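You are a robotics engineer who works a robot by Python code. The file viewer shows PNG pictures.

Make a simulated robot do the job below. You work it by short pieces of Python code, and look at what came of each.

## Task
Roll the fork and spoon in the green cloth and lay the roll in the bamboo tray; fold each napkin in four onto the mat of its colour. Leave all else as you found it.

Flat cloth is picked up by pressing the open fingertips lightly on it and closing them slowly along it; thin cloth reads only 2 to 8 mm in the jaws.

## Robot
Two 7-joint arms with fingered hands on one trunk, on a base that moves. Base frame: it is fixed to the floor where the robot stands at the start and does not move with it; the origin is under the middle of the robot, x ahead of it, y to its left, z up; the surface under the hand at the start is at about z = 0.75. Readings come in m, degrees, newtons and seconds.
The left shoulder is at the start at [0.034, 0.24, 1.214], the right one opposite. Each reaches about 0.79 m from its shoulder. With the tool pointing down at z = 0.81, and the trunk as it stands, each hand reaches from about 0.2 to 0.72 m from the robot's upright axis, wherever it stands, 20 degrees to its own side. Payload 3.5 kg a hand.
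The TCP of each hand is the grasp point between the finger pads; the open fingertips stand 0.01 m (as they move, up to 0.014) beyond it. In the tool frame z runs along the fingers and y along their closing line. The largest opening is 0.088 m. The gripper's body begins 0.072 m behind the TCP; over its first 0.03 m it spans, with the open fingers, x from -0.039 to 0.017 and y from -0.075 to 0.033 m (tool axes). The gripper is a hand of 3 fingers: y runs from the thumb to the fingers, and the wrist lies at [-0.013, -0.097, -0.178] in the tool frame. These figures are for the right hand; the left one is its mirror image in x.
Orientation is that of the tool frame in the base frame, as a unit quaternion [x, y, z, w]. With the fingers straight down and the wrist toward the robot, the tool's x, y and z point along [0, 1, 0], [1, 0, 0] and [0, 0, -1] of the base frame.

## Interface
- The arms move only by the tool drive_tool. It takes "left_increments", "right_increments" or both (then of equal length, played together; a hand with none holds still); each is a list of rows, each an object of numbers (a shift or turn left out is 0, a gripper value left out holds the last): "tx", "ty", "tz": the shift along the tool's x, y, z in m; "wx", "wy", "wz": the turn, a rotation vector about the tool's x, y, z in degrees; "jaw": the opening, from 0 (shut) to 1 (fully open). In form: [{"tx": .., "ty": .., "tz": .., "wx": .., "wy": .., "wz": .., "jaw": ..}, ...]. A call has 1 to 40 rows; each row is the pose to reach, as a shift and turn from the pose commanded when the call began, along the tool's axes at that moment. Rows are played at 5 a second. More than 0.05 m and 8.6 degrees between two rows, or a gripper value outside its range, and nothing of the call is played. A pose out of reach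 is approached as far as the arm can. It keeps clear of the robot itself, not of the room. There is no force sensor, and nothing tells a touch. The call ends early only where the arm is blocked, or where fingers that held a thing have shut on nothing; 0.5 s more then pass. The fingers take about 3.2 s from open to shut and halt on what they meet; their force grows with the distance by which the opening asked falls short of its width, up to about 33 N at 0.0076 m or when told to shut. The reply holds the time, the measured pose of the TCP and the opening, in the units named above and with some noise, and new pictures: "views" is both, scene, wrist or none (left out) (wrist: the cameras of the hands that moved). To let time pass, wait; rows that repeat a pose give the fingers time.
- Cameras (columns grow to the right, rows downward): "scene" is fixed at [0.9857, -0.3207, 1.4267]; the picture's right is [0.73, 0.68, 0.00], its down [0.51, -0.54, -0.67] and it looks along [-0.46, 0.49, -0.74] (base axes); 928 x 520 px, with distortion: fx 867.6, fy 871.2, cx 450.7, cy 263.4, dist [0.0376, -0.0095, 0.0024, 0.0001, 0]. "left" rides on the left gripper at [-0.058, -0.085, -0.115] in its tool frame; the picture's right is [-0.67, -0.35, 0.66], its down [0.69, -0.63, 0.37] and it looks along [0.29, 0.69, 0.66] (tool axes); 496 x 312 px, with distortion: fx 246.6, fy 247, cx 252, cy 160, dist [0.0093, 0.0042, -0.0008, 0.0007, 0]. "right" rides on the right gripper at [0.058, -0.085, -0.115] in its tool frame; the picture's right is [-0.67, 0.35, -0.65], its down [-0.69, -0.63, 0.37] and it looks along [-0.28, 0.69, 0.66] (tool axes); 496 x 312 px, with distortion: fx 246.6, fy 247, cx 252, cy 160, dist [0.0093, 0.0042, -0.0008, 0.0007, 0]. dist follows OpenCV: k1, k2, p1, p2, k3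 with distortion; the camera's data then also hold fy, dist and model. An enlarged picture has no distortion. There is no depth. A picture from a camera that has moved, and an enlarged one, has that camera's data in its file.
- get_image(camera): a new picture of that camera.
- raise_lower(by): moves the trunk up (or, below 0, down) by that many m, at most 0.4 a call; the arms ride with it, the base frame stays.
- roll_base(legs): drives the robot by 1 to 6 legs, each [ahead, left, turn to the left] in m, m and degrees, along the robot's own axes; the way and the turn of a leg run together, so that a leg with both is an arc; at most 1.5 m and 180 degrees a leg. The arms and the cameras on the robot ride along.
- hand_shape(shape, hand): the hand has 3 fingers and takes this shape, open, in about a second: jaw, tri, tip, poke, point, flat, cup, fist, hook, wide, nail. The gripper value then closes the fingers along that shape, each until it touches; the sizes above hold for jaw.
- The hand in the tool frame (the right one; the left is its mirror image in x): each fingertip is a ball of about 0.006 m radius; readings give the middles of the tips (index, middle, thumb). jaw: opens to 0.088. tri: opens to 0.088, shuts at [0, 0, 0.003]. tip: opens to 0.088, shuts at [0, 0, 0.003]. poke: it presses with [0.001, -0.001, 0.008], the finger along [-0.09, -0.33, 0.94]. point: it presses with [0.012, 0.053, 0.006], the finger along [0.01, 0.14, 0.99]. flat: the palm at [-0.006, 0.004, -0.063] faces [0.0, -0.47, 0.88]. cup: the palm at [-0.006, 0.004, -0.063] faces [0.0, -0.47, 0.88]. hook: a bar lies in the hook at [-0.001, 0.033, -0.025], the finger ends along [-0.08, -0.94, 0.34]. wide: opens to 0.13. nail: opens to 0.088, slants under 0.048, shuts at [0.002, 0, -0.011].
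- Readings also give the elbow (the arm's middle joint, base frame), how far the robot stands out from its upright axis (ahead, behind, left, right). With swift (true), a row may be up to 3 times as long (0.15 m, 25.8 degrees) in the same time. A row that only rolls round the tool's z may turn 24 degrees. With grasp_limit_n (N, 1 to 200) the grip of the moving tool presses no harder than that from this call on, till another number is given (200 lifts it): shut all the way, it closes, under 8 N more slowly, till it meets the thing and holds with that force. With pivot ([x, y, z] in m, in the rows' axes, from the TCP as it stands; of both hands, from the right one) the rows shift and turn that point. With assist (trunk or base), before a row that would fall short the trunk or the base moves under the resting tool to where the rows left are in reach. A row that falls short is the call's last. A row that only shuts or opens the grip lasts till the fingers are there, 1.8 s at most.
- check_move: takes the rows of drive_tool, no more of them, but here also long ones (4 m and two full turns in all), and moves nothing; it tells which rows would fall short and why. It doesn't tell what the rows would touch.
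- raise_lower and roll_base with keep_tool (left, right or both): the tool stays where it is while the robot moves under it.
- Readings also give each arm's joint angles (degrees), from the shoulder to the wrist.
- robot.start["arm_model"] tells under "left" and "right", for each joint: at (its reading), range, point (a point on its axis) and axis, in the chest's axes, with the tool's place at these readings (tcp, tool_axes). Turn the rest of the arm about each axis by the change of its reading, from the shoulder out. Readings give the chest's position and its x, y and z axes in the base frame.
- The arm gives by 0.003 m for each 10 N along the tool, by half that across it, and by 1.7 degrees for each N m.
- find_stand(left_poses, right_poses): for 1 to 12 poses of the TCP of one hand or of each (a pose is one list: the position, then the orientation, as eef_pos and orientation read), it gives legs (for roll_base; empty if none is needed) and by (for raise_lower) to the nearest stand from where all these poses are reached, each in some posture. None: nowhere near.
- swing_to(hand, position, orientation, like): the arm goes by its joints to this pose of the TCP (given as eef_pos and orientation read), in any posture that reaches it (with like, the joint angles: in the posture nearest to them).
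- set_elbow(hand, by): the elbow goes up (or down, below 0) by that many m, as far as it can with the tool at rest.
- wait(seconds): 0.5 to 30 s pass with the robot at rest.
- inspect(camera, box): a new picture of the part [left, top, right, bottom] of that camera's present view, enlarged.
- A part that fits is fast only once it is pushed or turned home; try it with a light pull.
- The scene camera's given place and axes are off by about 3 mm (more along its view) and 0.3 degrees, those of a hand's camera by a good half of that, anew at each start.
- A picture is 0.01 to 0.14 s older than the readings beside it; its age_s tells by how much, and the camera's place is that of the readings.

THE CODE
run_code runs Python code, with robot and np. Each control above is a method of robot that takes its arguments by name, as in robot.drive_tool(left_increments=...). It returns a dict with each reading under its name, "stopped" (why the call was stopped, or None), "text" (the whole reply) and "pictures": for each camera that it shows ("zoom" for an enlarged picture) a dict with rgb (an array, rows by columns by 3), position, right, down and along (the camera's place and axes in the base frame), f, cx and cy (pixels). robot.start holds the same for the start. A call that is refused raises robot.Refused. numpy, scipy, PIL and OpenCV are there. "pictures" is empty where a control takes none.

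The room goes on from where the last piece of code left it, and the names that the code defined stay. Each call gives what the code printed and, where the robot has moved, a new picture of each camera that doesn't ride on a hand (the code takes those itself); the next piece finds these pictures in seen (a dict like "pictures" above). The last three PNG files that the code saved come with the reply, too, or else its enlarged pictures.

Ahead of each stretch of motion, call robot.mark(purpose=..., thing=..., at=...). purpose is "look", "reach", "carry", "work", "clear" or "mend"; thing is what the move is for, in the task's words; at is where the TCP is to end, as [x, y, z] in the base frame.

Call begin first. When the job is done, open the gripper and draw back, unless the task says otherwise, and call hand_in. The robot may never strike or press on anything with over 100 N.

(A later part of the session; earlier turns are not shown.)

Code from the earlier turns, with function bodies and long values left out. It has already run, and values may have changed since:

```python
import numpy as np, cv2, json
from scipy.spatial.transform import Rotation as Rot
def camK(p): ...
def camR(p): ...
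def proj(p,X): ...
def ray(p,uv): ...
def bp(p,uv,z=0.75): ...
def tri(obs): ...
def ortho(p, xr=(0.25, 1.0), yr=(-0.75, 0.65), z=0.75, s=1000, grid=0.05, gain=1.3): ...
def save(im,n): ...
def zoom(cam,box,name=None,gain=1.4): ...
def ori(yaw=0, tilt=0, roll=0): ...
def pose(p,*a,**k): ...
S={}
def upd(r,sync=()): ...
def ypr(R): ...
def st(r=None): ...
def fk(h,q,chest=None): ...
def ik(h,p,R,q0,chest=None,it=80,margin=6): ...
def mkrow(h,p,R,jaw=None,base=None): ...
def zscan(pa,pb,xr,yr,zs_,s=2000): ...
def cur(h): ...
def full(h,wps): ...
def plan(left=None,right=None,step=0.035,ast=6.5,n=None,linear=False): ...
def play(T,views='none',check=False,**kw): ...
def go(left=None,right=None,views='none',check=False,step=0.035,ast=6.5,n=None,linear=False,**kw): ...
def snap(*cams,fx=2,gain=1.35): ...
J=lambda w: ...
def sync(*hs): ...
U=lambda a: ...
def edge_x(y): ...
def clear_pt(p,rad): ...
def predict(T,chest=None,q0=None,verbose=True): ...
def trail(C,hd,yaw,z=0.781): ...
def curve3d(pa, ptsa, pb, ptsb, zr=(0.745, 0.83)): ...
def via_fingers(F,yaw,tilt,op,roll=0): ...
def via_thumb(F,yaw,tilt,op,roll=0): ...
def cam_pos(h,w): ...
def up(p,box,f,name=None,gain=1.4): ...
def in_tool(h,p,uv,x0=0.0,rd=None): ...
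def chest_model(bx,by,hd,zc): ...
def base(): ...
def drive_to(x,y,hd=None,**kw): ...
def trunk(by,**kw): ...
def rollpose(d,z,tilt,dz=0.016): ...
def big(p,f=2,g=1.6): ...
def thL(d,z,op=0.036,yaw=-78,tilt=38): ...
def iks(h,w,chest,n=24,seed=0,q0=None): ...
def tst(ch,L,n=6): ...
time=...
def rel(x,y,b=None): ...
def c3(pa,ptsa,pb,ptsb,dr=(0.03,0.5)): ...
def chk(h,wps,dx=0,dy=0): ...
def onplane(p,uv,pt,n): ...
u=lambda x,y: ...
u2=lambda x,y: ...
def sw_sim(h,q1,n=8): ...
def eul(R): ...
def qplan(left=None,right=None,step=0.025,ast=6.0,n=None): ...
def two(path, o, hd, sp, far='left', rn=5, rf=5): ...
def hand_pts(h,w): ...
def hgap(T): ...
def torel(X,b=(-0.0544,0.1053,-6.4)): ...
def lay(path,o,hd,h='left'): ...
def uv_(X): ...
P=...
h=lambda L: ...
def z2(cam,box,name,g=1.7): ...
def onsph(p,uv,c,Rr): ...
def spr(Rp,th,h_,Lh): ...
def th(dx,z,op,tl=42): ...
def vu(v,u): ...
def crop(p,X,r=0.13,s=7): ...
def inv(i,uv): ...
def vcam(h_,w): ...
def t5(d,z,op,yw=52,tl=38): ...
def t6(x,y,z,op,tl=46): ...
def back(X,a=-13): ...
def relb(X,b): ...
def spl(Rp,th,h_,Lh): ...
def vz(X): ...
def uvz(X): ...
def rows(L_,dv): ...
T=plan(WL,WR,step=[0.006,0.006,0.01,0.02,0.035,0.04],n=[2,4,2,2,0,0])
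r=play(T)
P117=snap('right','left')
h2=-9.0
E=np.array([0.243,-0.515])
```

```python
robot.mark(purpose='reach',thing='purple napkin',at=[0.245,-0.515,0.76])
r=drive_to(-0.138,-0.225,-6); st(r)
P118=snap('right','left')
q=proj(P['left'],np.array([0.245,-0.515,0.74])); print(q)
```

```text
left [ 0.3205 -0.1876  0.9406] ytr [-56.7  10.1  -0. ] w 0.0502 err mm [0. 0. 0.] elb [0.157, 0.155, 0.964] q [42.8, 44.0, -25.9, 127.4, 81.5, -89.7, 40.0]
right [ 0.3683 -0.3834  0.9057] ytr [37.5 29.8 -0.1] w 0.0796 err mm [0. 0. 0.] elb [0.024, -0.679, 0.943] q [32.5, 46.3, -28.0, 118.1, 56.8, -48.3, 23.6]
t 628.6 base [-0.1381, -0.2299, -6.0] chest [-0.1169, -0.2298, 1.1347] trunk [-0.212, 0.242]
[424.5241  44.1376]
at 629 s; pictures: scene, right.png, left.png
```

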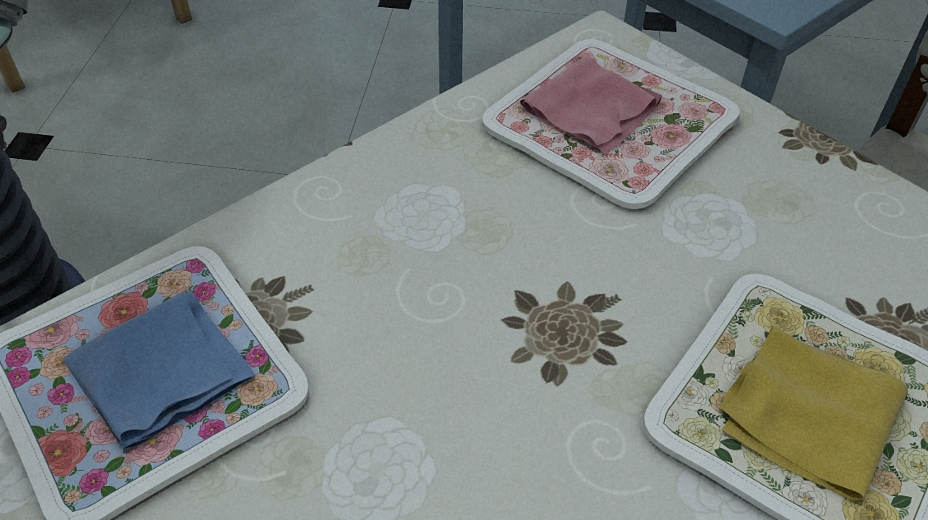

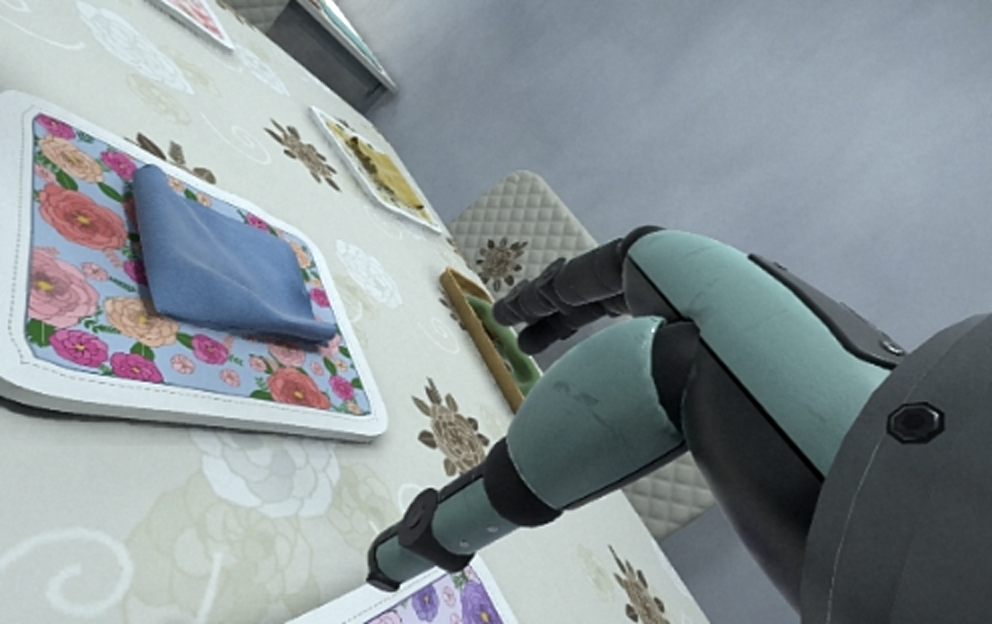

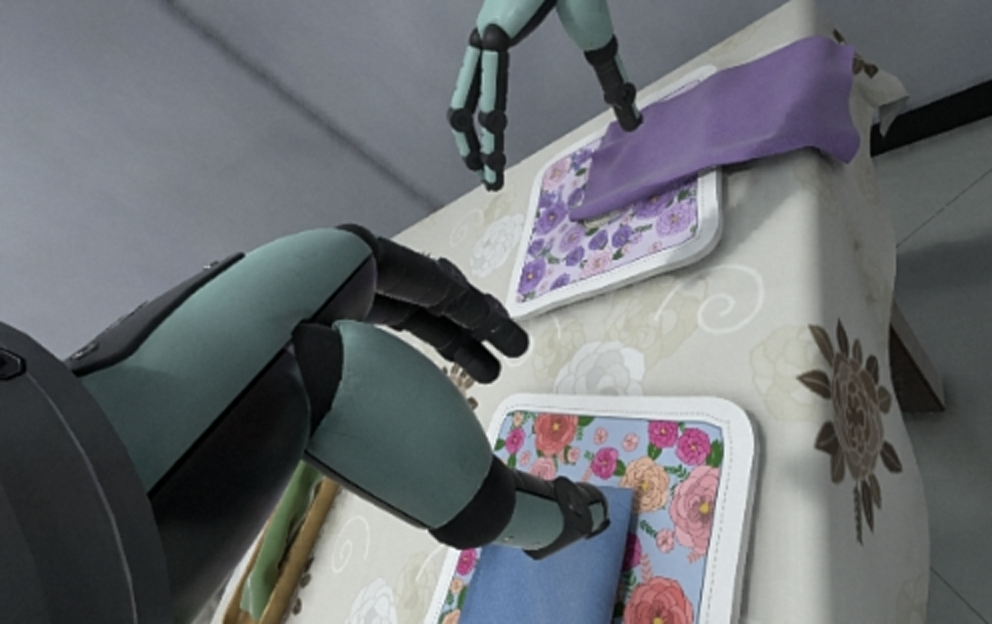

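```python
Z2=z2('left',(380,5,460,90),'z1.png',1.8)
print(P117['left']['position'],P118['left']['position'])
```

```text
[ 0.2597 -0.3548  1.039 ] [ 0.2153 -0.1319  1.039 ]
at 629 s; pictures: z1.png
```

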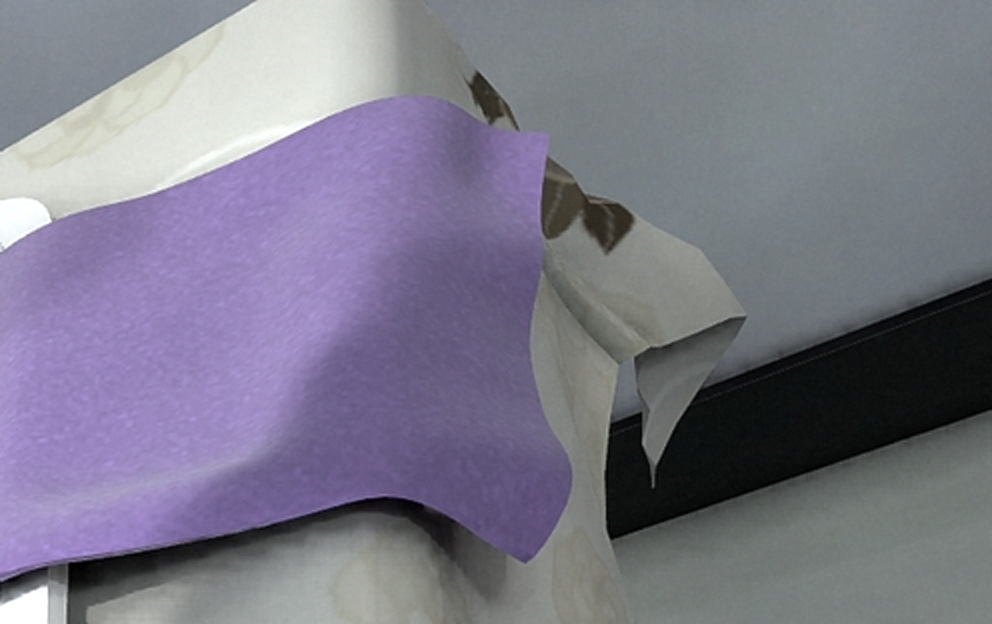

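```python
P119=snap('right','left'); st(); print(h2,E)
```

```text
left [ 0.3205 -0.1876  0.9406] ytr [-56.7  10.1  -0. ] w 0.0502 err mm [0. 0. 0.] elb [0.157, 0.155, 0.964] q [42.8, 44.0, -25.9, 127.4, 81.5, -89.7, 40.0]
right [ 0.3683 -0.3834  0.9057] ytr [37.5 29.8 -0.1] w 0.0796 err mm [0. 0. 0.] elb [0.024, -0.679, 0.943] q [32.5, 46.3, -28.0, 118.1, 56.8, -48.3, 23.6]
t 628.6 base [-0.1381, -0.2299, -6.0] chest [-0.1169, -0.2298, 1.1347] trunk [-0.212, 0.242]
-9.0 [ 0.243 -0.515]
at 629 s; pictures: right.png, left.png
```

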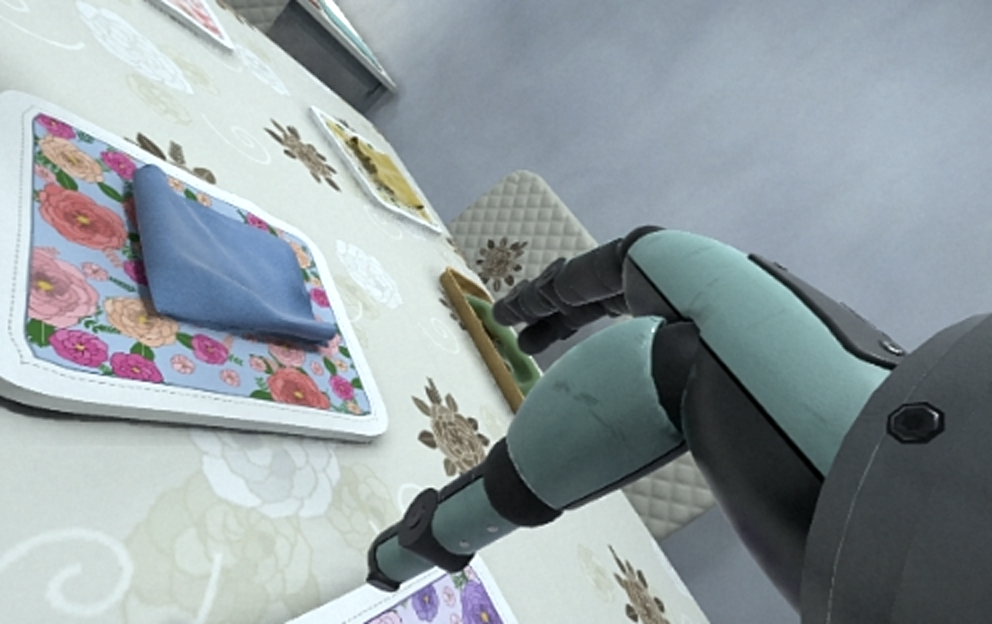

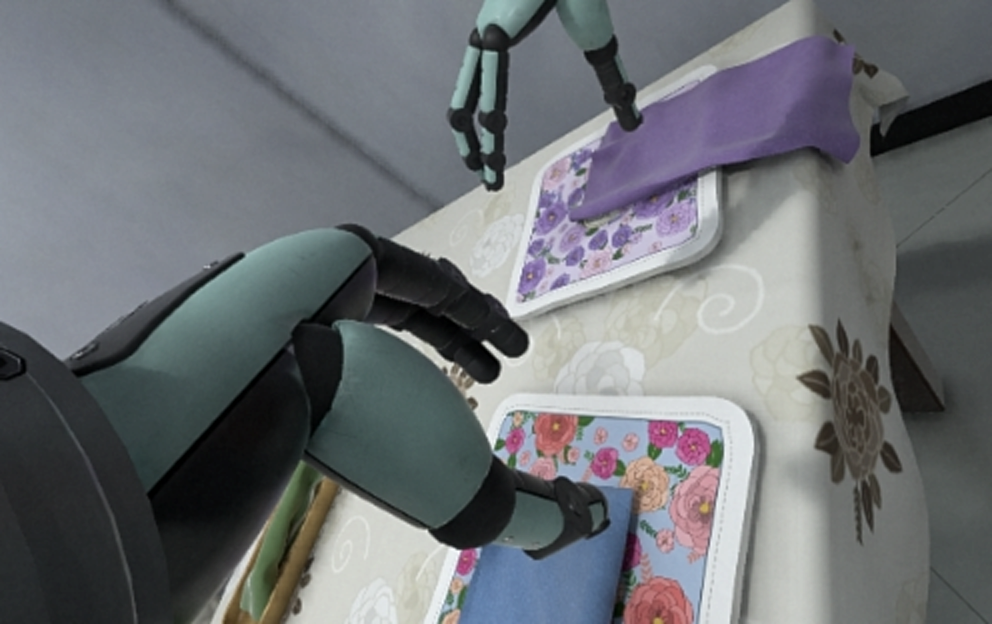

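```python
w1=th(-0.036,0.785,.08); print(np.round(w1,3))
wm=(0.30,-0.47,0.875,10,37,0,J(.08))
T=qplan(right=[wm,w1],step=0.03,ast=7)
play(T,check=True); predict(T)
print(np.round(T['right'],3))
Z=z2('left',[370,0,470,100],'zl.png')
```

```text
[ 0.24  -0.515  0.817 -9.    42.     0.     0.909]
every row is in reach | rows 9
right min clear 0.206 row 2 elb [-0.066 -0.664  0.897] ikerr 0.0001 elbow angle 122..134 qend [-21.  10.  -9. 131. -14. -29.  35.] elb end [-0.237 -0.507  0.86 ]
[[ 0.355 -0.404  0.903 32.035 31.189 -0.337  0.909]
 [ 0.342 -0.422  0.898 26.525 32.648 -0.463  0.909]
 [ 0.328 -0.44   0.891 21.013 34.111 -0.449  0.909]
 [ 0.314 -0.456  0.884 15.504 35.566 -0.294  0.909]
 [ 0.3   -0.47   0.875 10.    37.     0.     0.909]
 [ 0.286 -0.483  0.864  5.251 38.246 -0.156  0.909]
 [ 0.271 -0.495  0.851  0.5   39.5   -0.208  0.909]
 [ 0.256 -0.505  0.835 -4.251 40.754 -0.156  0.909]
 [ 0.24  -0.515  0.817 -9.    42.    -0.     0.909]]
at 629 s; pictures: scene, zl.png
```

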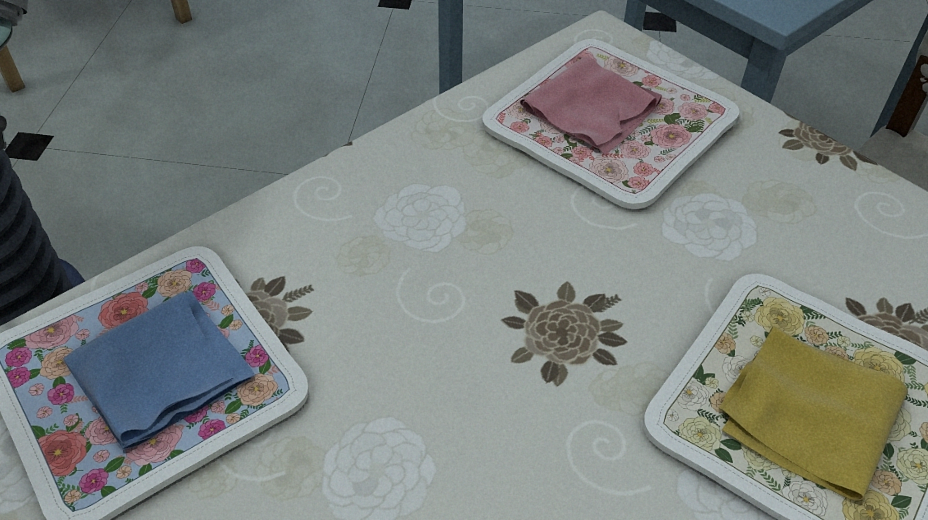

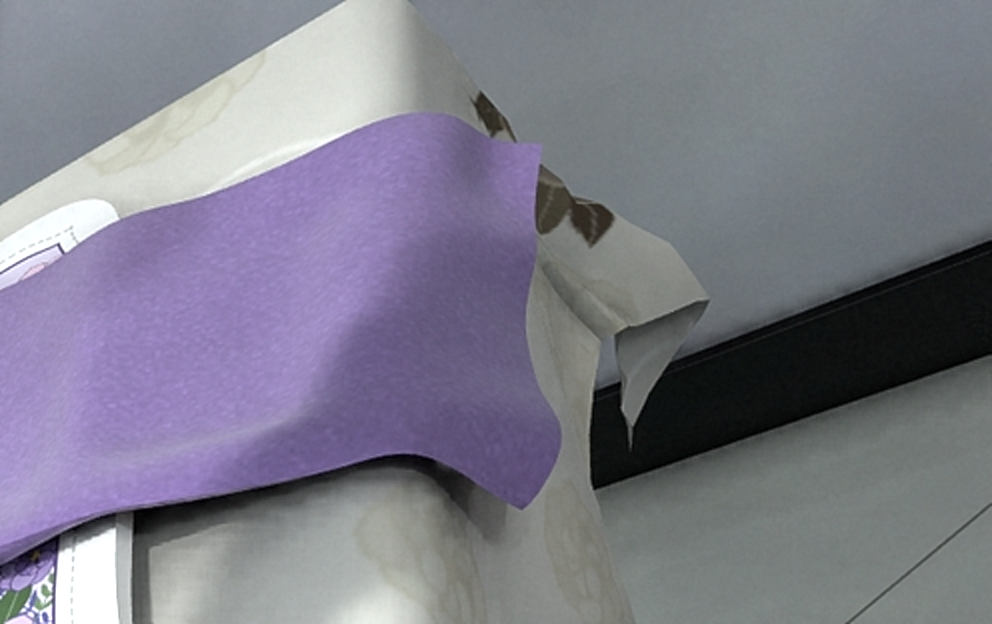

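```python
robot.mark(purpose='reach',thing='purple napkin',at=[float(v) for v in w1[:3]])
r=play({'right':T['right'][:7]},views='wrist'); P120=dict(P)
print(S['right_elbow'])
e=np.array(S['right_elbow'])
if not r.get('bad') and (e[1]>-0.63 or e[0]>-0.12):
    r=play({'right':T['right'][7:]})
st(r)
save(np.clip(cv2.resize(P120['right']['rgb'],None,fx=2,fy=2,interpolation=cv2.INTER_CUBIC)*1.35,0,255).astype(np.uint8),'r0.png')
P121=snap('right','left')
```

```text
[-0.19, -0.577, 0.858]
left [ 0.3213 -0.1891  0.9403] ytr [-56.7  10.    0. ] w 0.0502 err mm [ 0.8 -1.5 -0.3] elb [0.157, 0.154, 0.964] q [42.9, 43.9, -26.0, 127.1, 81.6, -89.6, 39.8]
right [ 0.2404 -0.5158  0.8169] ytr [-9.1 42.  -0.1] w 0.0796 err mm [ 0.3 -1.3 -0.6] elb [-0.238, -0.505, 0.859] q [-20.6, 9.9, -8.7, 131.4, -13.2, -28.5, 34.0]
t 631.6 base [-0.1381, -0.2301, -6.0] chest [-0.1174, -0.2312, 1.1347] trunk [-0.212, 0.242]
at 632 s; pictures: scene, r0.png, right.png, left.png
```

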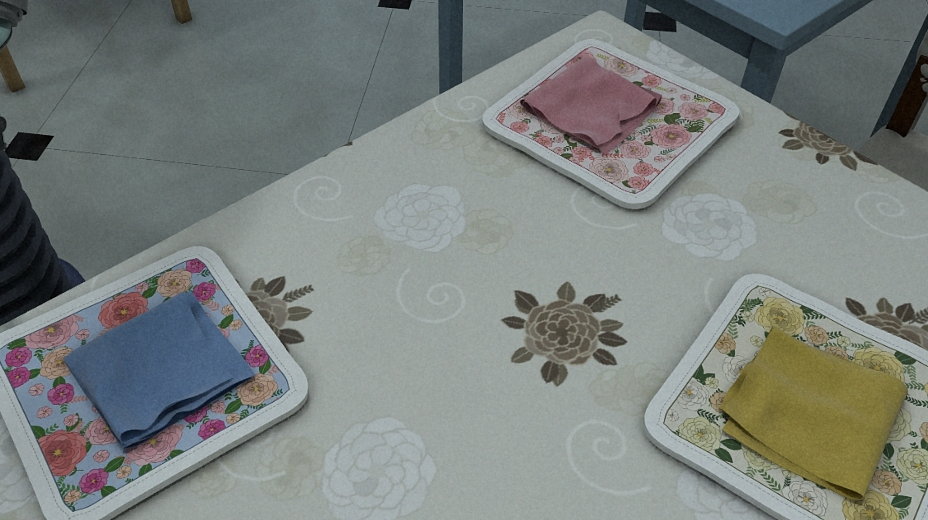

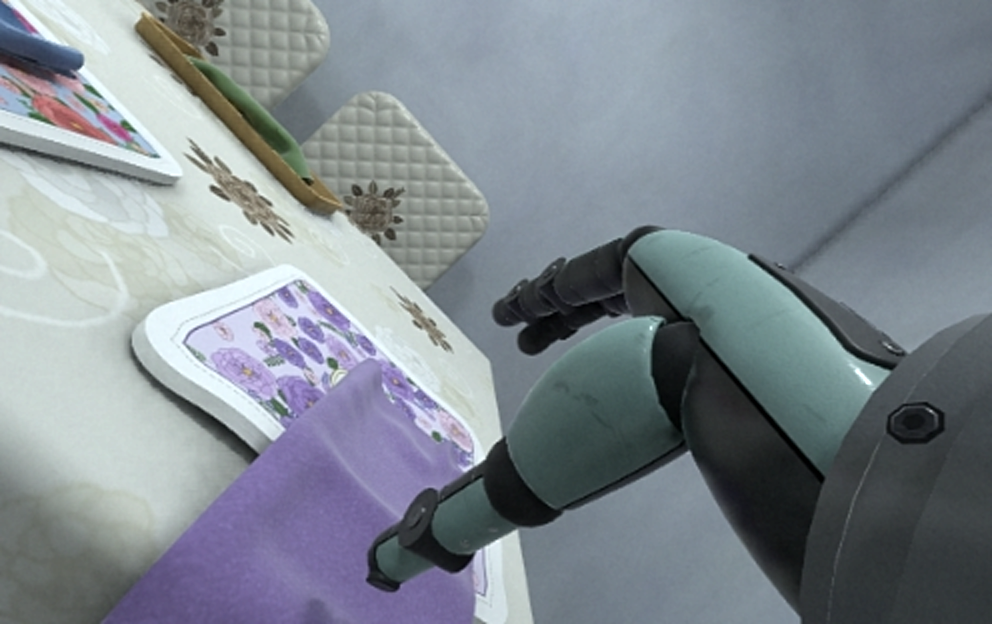

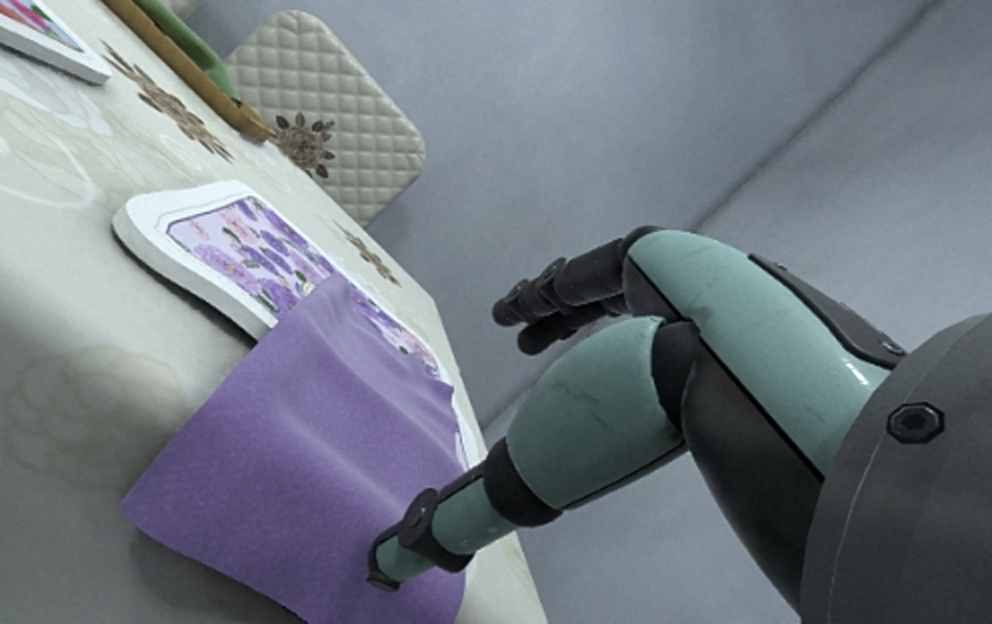

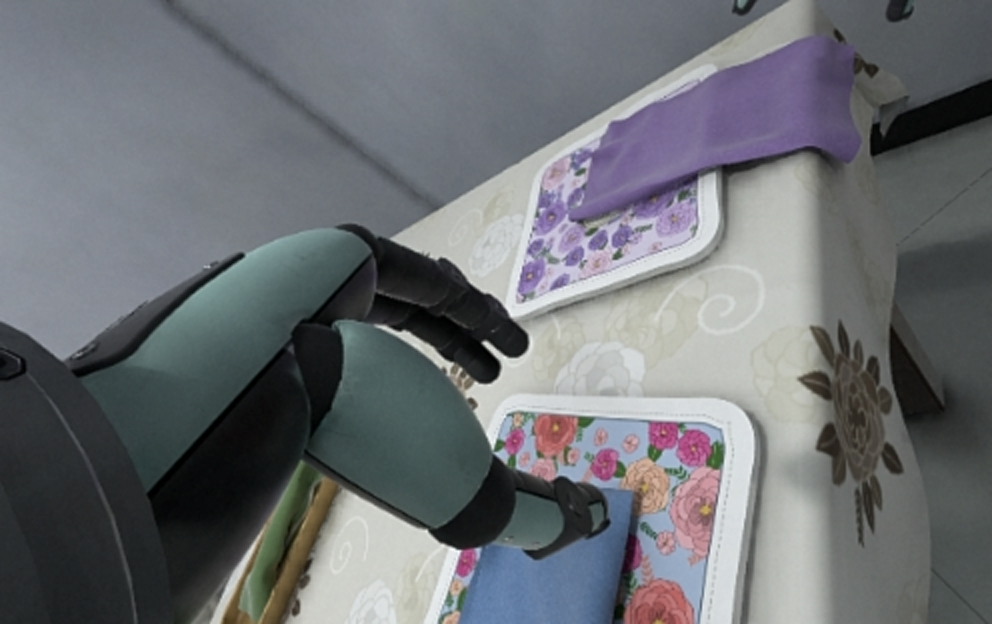

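```python
Za=z2('left',[370,0,470,100],'zl.png')
Zb=z2('right',[40,200,220,312],'zr.png',1.4)
print(tri([(P121['left'],(847/2,163/2)),(P121['right'],(121/2,505/2))]))
# edge curve by epipolar crossing
def cross(pa,ca,pb,cb,n=300):
    def dense(c):
        c=np.array(c,float); s=np.r_[0,np.cumsum(np.linalg.norm(np.diff(c,axis=0),axis=1))]; t=np.linspace(0,s[-1],n)
        return np.stack([np.interp(t,s,c[:,0]),np.interp(t,s,c[:,1])],1)
    B=dense(cb); out=[]
    for a in ca:
        res=[tri([(pa,a),(pb,b)]) for b in B]
        k=int(np.argmin([sum(e) for _,e in res])); out.append((res[k][0].round(4),np.round(res[k][1],1)))
    return out
for o in cross(P121['right'],h([(121,505),(133,523),(170,545),(215,570),(260,592),(300,617)]),Za,h([(523,510),(548,480),(561,440),(545,400),(528,345),(533,270),(537,200),(541,145)])): print(o)
```

```text
(array([ 0.2604, -0.464 ,  0.7192]), [0.06860925657222387, 0.21389399146199725])
(array([ 0.2529, -0.4627,  0.7255]), array([0., 0.]))
(array([ 0.2519, -0.4685,  0.7231]), array([0., 0.]))
(array([ 0.2494, -0.4802,  0.724 ]), array([0., 0.]))
(array([ 0.2502, -0.4963,  0.7224]), array([0., 0.]))
(array([ 0.2504, -0.5131,  0.7219]), array([0.1, 0.1]))
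(array([ 0.247 , -0.5286,  0.7232]), array([0. , 0.1]))
at 632 s; pictures: zl.png, zr.png
```

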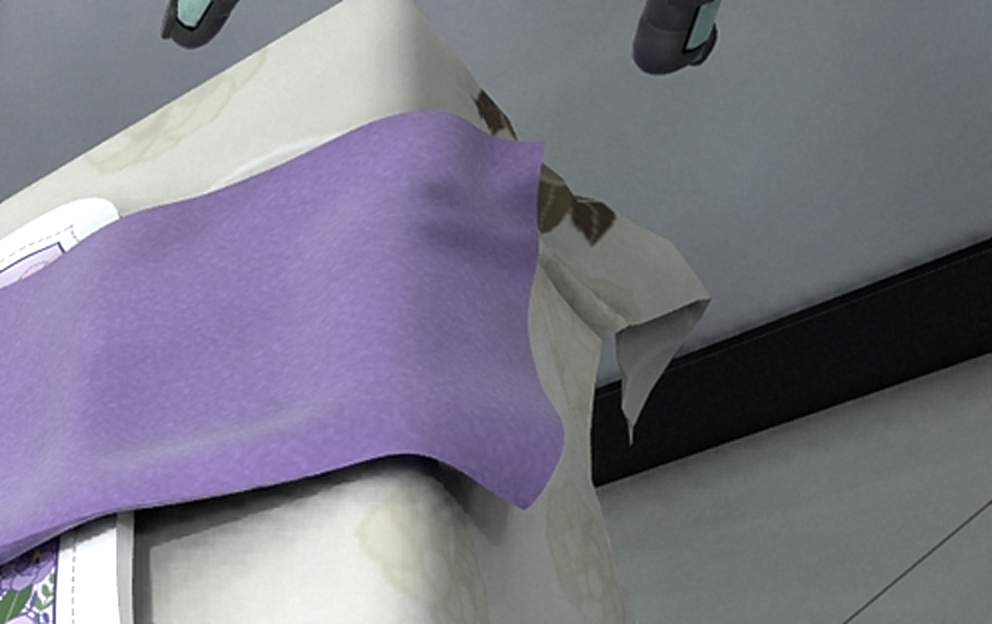

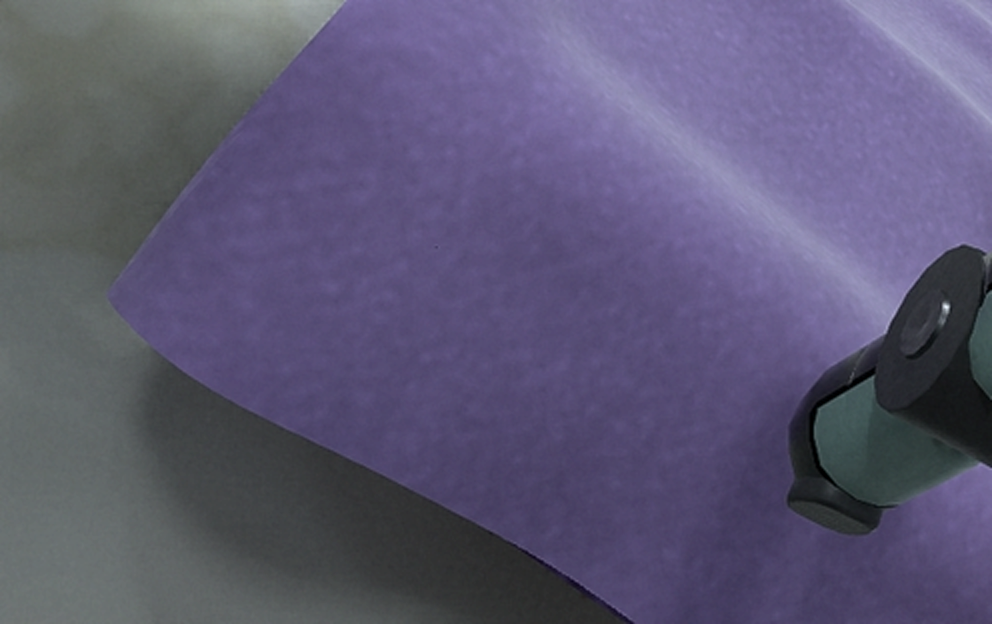

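```python
for o in cross(Za,h([(523,510),(470,480),(430,458),(400,453),(350,463),(280,480),(200,497),(130,511)]),P121['right'],h([(121,505),(140,478),(160,450),(185,420),(215,385),(250,345),(285,320),(335,273)])): print(o)
print(bp(P121['left'],h([(815,200),(815,300),(822,500),(828,600)]),0.75))
print(bp(P121['left'],h([(835,200),(838,300),(850,500),(858,600)]),0.74))
print(S['right_fingertips'] if 'right_fingertips' in S else [k for k in S])
# draw candidates
img=np.clip(cv2.resize(Za['rgb'],None,fx=2,fy=2,interpolation=cv2.INTER_CUBIC)*1.7,0,255).astype(np.uint8)
for p,c in [((0.25,-0.515,0.722),(255,0,0)),((0.272,-0.515,0.75),(0,255,0)),((0.272,-0.47,0.75),(0,255,0)),((0.272,-0.42,0.75),(0,255,0)),((0.258,-0.515,0.703),(0,0,255))]:
    u=proj(Za,np.array(p))*2; cv2.circle(img,tuple(int(v) for v in u),5,c,2)
save(img,'ov.png')
```

```text
(array([ 0.2605, -0.4637,  0.7186]), array([1.3, 1.3]))
(array([ 0.266 , -0.4614,  0.7357]), array([0.1, 0.1]))
(array([ 0.2705, -0.4605,  0.7479]), array([0.1, 0.1]))
(array([ 0.2749, -0.4604,  0.7532]), array([0.1, 0.1]))
(array([ 0.2844, -0.4612,  0.7562]), array([0.1, 0. ]))
(array([ 0.2986, -0.4623,  0.7597]), array([0.1, 0. ]))
(array([ 0.3156, -0.4647,  0.7635]), array([0.1, 0. ]))
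(array([ 0.3317, -0.4683,  0.7665]), array([0.1, 0.1]))
[[ 0.2777 -0.4109  0.75  ]
 [ 0.2877 -0.3321  0.75  ]
 [ 0.3    -0.2137  0.75  ]
 [ 0.304  -0.1689  0.75  ]]
[[ 0.2686 -0.4137  0.74  ]
 [ 0.2782 -0.3347  0.74  ]
 [ 0.2905 -0.2163  0.74  ]
 [ 0.2947 -0.1715  0.74  ]]
[[0.0051, 0.0466, 0.0033], [-0.0097, 0.0448, 0.0031], [0.0005, -0.0471, 0.0023]]
at 632 s; pictures: ov.png
```

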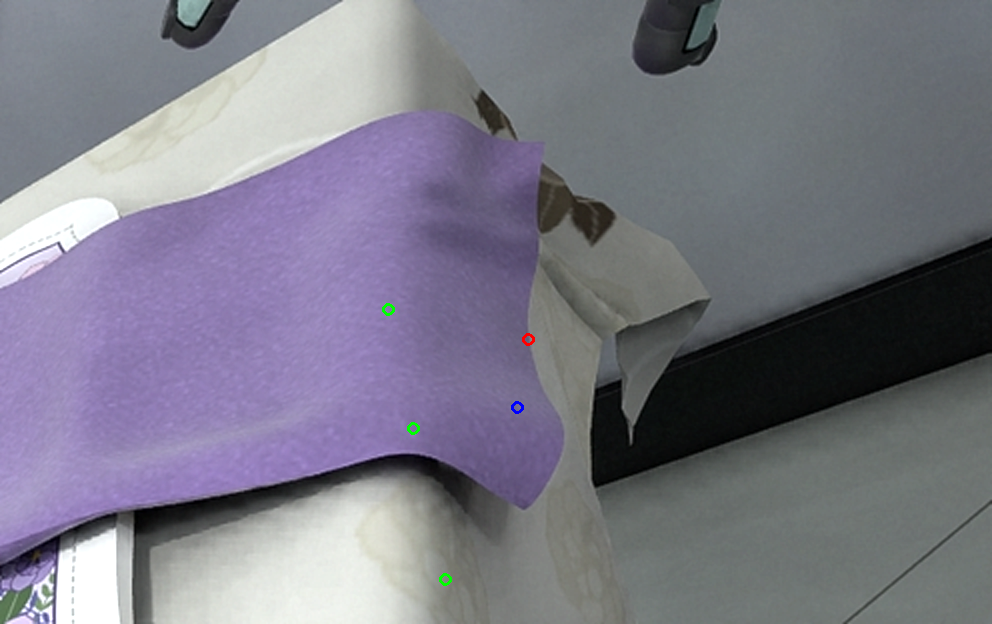

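```python
E=np.array([0.250,-0.515])
w2=th(-0.028,0.708,.08,56); w3=th(0.0095,0.701,.08,56)
T=qplan(right=[w2,w3],step=0.02,ast=5)
play(T,check=True); predict(T)
for w in (w2,w3): print(np.round(w,3), 'fingers',(np.array(w[:3])+ori(*w[3:6]).apply([0,0.046,0.003])).round(3),'cam',cam_pos('right',w).round(3))
v=vcam('right',w2); print([ (proj(v,np.array(p))*2).round() for p in [(0.25,-0.515,0.722),(0.253,-0.463,0.725),(0.243,-0.575,0.725),(0.268,-0.515,0.70)]])
```

```text
every row is in reach | rows 6
right min clear 0.151 row 5 elb [-0.183 -0.429  0.841] ikerr 0.0001 elbow angle 101..124 qend [-13.  -8.   5. 101. -35.  18.  21.] elb end [-0.183 -0.429  0.841]
[ 0.246 -0.514  0.748 -9.    56.     0.     0.909] fingers [ 0.274 -0.519  0.784] cam [ 0.114 -0.435  0.741]
[ 0.283 -0.52   0.741 -9.    56.     0.     0.909] fingers [ 0.311 -0.525  0.777] cam [ 0.151 -0.441  0.734]
[array([422., 473.]), array([294., 354.]), array([553., 570.]), array([359., 503.])]
at 632 s; pictures: scene
```

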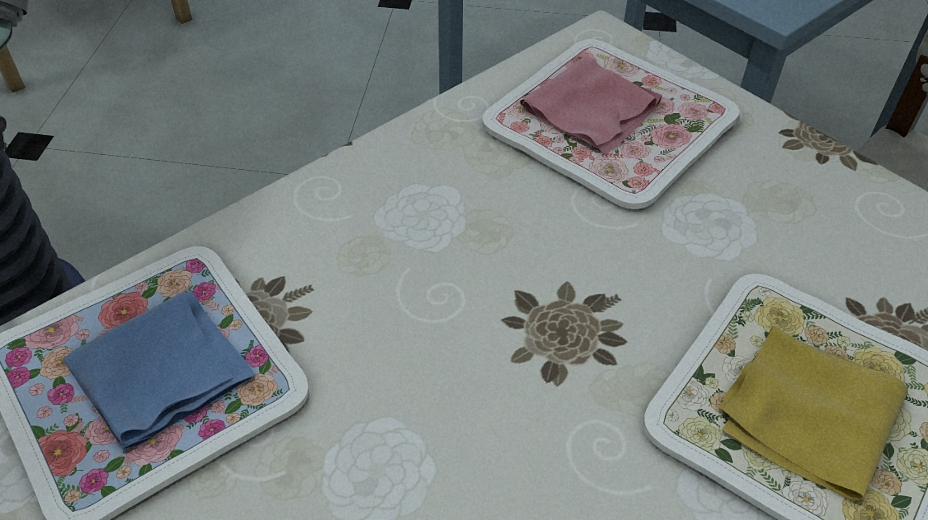

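```python
E=np.array([0.249,-0.519])
w2=th(-0.022,0.704,.08,56)
robot.mark(purpose='reach',thing='purple napkin',at=[float(v) for v in w2[:3]])
T=qplan(right=[th(-0.034,0.735,.08,51),w2],step=0.02,ast=5)
r=play(T); st(r)
P122=snap('right'); Zc=z2('right',[130,170,290,312],'zr.png',1.6); Zd=z2('left',[370,0,470,100],'zl.png')
```

```text
left [ 0.321  -0.1887  0.9404] ytr [-56.7  10.    0. ] w 0.0502 err mm [ 0.5 -1.1 -0.2] elb [0.157, 0.154, 0.964] q [42.9, 43.9, -26.0, 127.2, 81.6, -89.6, 39.8]
right [ 0.2526 -0.5209  0.7425] ytr [-8.8 55.7  0.2] w 0.0796 err mm [ 1.4 -1.6 -1. ] elb [-0.216, -0.436, 0.85] q [-18.8, -4.8, 1.5, 105.2, -27.3, 17.9, 16.1]
t 633.7 base [-0.1381, -0.2301, -6.0] chest [-0.1175, -0.2308, 1.1346] trunk [-0.212, 0.242]
at 634 s; pictures: scene, right.png, zr.png, zl.png
```

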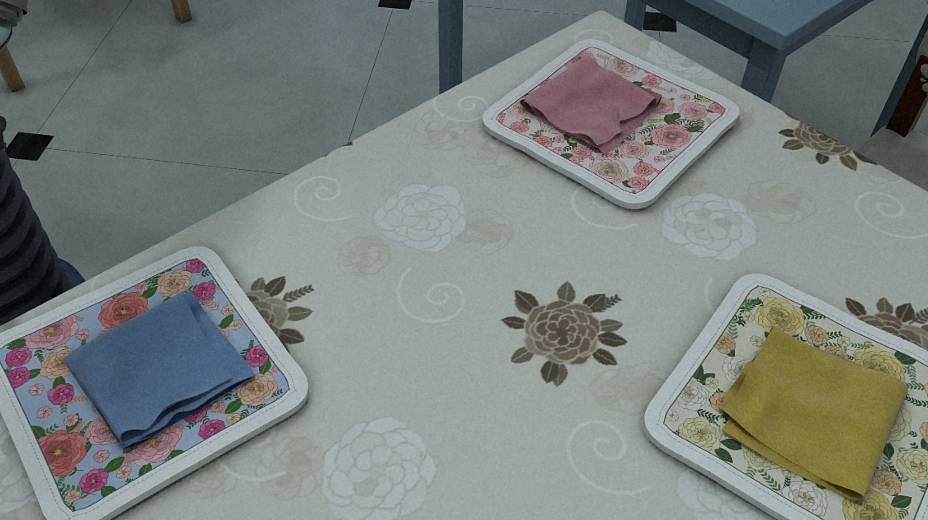

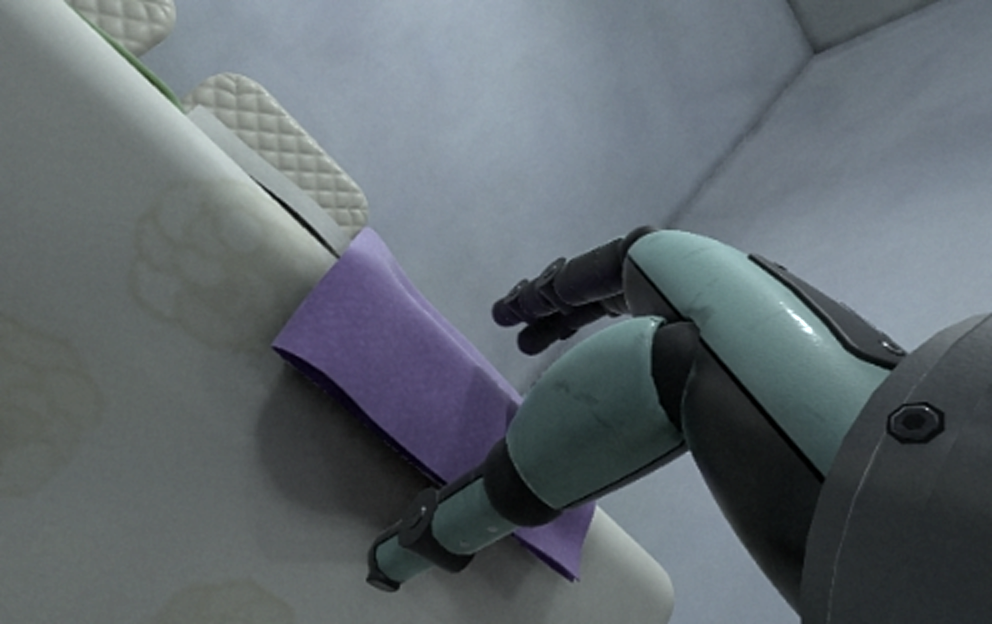

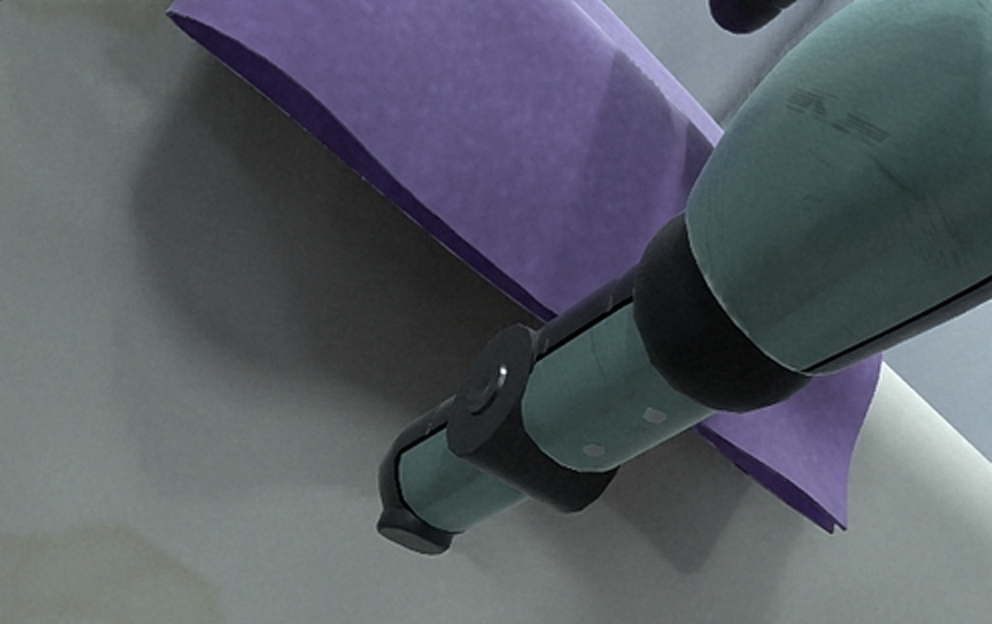

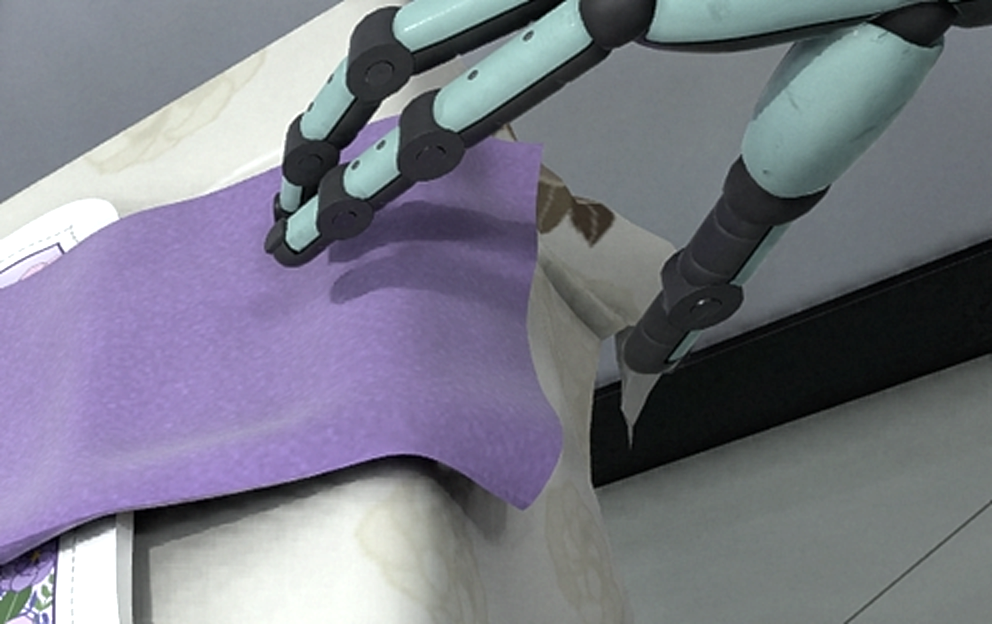

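```python
inner=h([(170,14),(260,90),(350,170),(450,247),(545,320),(700,430),(832,531)])
outer=h([(170,12),(235,35),(310,92),(380,165),(460,238),(555,312),(700,424),(845,527)])
for o in cross(Zb,h([(522,549),(570,586),(615,620)]),Zc,inner): print('in',o)
for o in cross(Zb,h([(250,410),(400,485),(522,545),(570,576),(630,620)]),Zc,outer): print('out',o)
print('joint',tri([(Zd,(705/2,302/2)),(Zc,(490/2,385/2))]))
print('thumb tip',(np.array(S['right_eef_pos'])+Rot.from_quat(S['right_orientation']).apply(S['right_fingertips'][2])).round(4))
print('free corner',tri([(Zd,(541/2,146/2)),(Zc,(846/2,527/2))]))
print('crease corner',tri([(Zd,(523/2,510/2)),(Zc,(168/2,13/2))]))
```

```text
in (array([ 0.2545, -0.5198,  0.7179]), array([0.1, 0.1]))
in (array([ 0.2522, -0.5269,  0.7183]), array([0.1, 0.1]))
in (array([ 0.2497, -0.5335,  0.719 ]), array([0.1, 0. ]))
out (array([ 0.2508, -0.4817,  0.7221]), array([0.4, 0.3]))
out (array([ 0.2527, -0.5013,  0.7201]), array([0.2, 0.2]))
out (array([ 0.253 , -0.5185,  0.7198]), array([0.1, 0.1]))
out (array([ 0.2517, -0.5255,  0.72  ]), array([0.3, 0.3]))
out (array([ 0.2491, -0.5345,  0.7205]), array([0.4, 0.3]))
joint (array([ 0.2174, -0.5054,  0.7158]), [2.1686217947424873, 4.957702560491523])
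thumb tip [ 0.2283 -0.5165  0.7023]
free corner (array([ 0.2364, -0.5802,  0.7245]), [1.7856479774625982, 2.7667421287443905])
crease corner (array([ 0.2601, -0.4639,  0.7178]), [0.3340108164398778, 0.7408233572505364])
at 634 s; pictures: none, as the robot has not moved
```

```python
E=np.array([0.250,-0.526])
w3=th(0.0085,0.700,.08,60)
robot.mark(purpose='reach',thing='purple napkin',at=[float(v) for v in w3[:3]])
T=qplan(right=[th(-0.006,0.697,.08,59),w3],step=0.01,ast=4)
r=play(T); st(r)
print('thumb tip',(np.array(S['right_eef_pos'])+Rot.from_quat(S['right_orientation']).apply(S['right_fingertips'][2])).round(4))
Zc=z2('right',[130,170,290,312],'zr.png',1.8); Zd=z2('left',[370,0,470,100],'zl.png')
```

```text
left [ 0.3206 -0.1888  0.9407] ytr [-56.8  10.    0.1] w 0.0502 err mm [ 0.1 -1.2  0.1] elb [0.157, 0.154, 0.964] q [43.0, 43.9, -25.9, 127.2, 81.6, -89.7, 39.9]
right [ 0.2805 -0.5325  0.7402] ytr [-9.1 59.9  0.1] w 0.0826 err mm [ 1.  -1.8 -0.9] elb [-0.188, -0.453, 0.839] q [-12.7, -2.6, 2.7, 98.2, -17.3, 23.4, 4.9]
t 635.0 base [-0.1382, -0.2301, -6.0] chest [-0.1178, -0.2309, 1.1343] trunk [-0.212, 0.242]
thumb tip [ 0.2583 -0.5288  0.6969]
at 635 s; pictures: scene, zr.png, zl.png
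```

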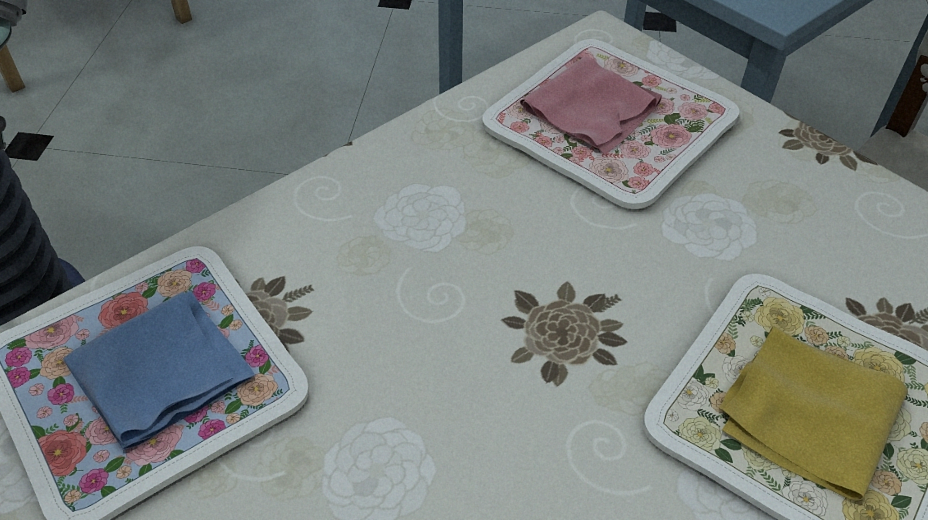

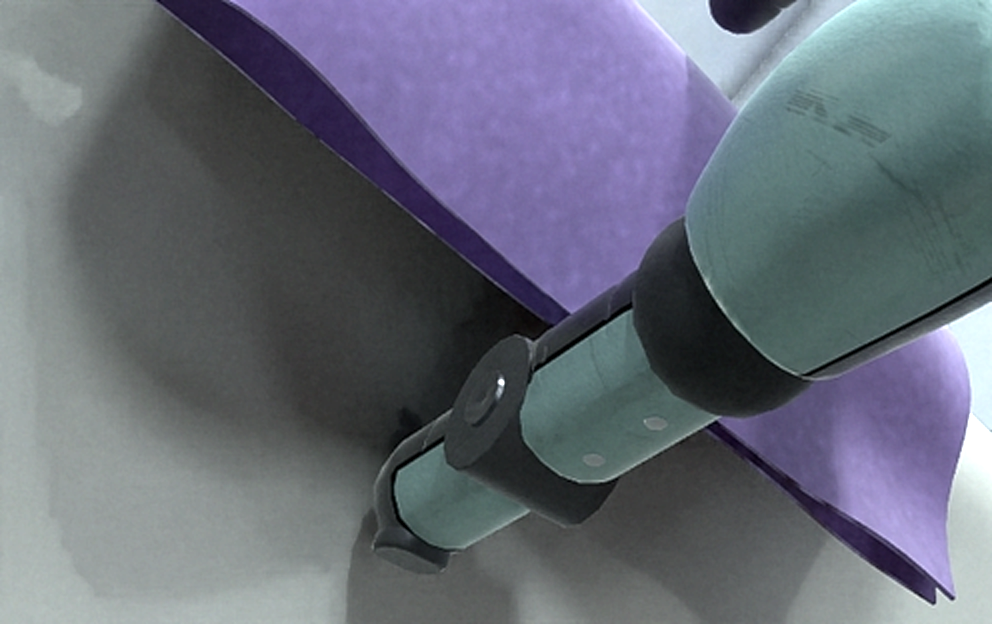

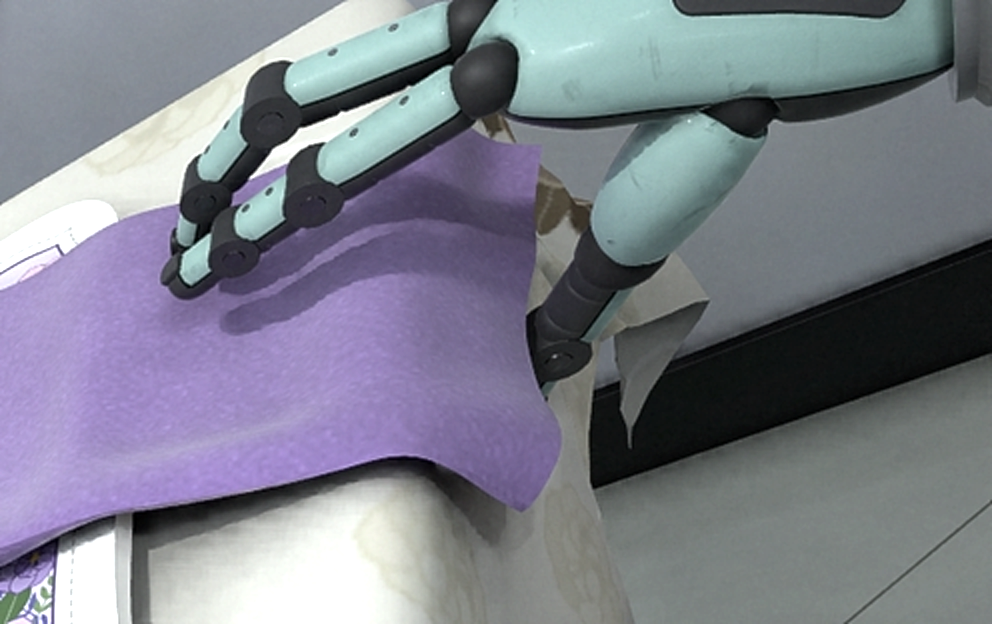

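```python
w4=th(0.0055,0.750,.055,58)
robot.mark(purpose='work',thing='purple napkin',at=[float(v) for v in w4[:3]])
T=qplan(right=[th(0.0065,0.718,.078,60),w4],step=0.01,ast=4,n=[2,5])
r=play(T); st(r)
print('thumb tip',(np.array(S['right_eef_pos'])+Rot.from_quat(S['right_orientation']).apply(S['right_fingertips'][2])).round(4))
Zc=z2('right',[130,150,290,292],'zr.png',1.5); Zd=z2('left',[370,0,470,100],'zl.png')
```

```text
left [ 0.321  -0.1888  0.9404] ytr [-56.7  10.    0. ] w 0.0502 err mm [ 0.5 -1.2 -0.2] elb [0.157, 0.154, 0.964] q [43.0, 43.9, -26.0, 127.2, 81.6, -89.7, 39.9]
right [ 0.2724 -0.5311  0.7787] ytr [-9.1 58.4  0.1] w 0.0618 err mm [ 1.  -1.7 -1. ] elb [-0.207, -0.456, 0.845] q [-16.3, -1.2, 0.3, 109.4, -15.0, 12.5, 9.2]
t 636.9 base [-0.1381, -0.2301, -6.0] chest [-0.1174, -0.2309, 1.1343] trunk [-0.212, 0.242]
thumb tip [ 0.2556 -0.528   0.7455]
at 637 s; pictures: scene, zr.png, zl.png
```

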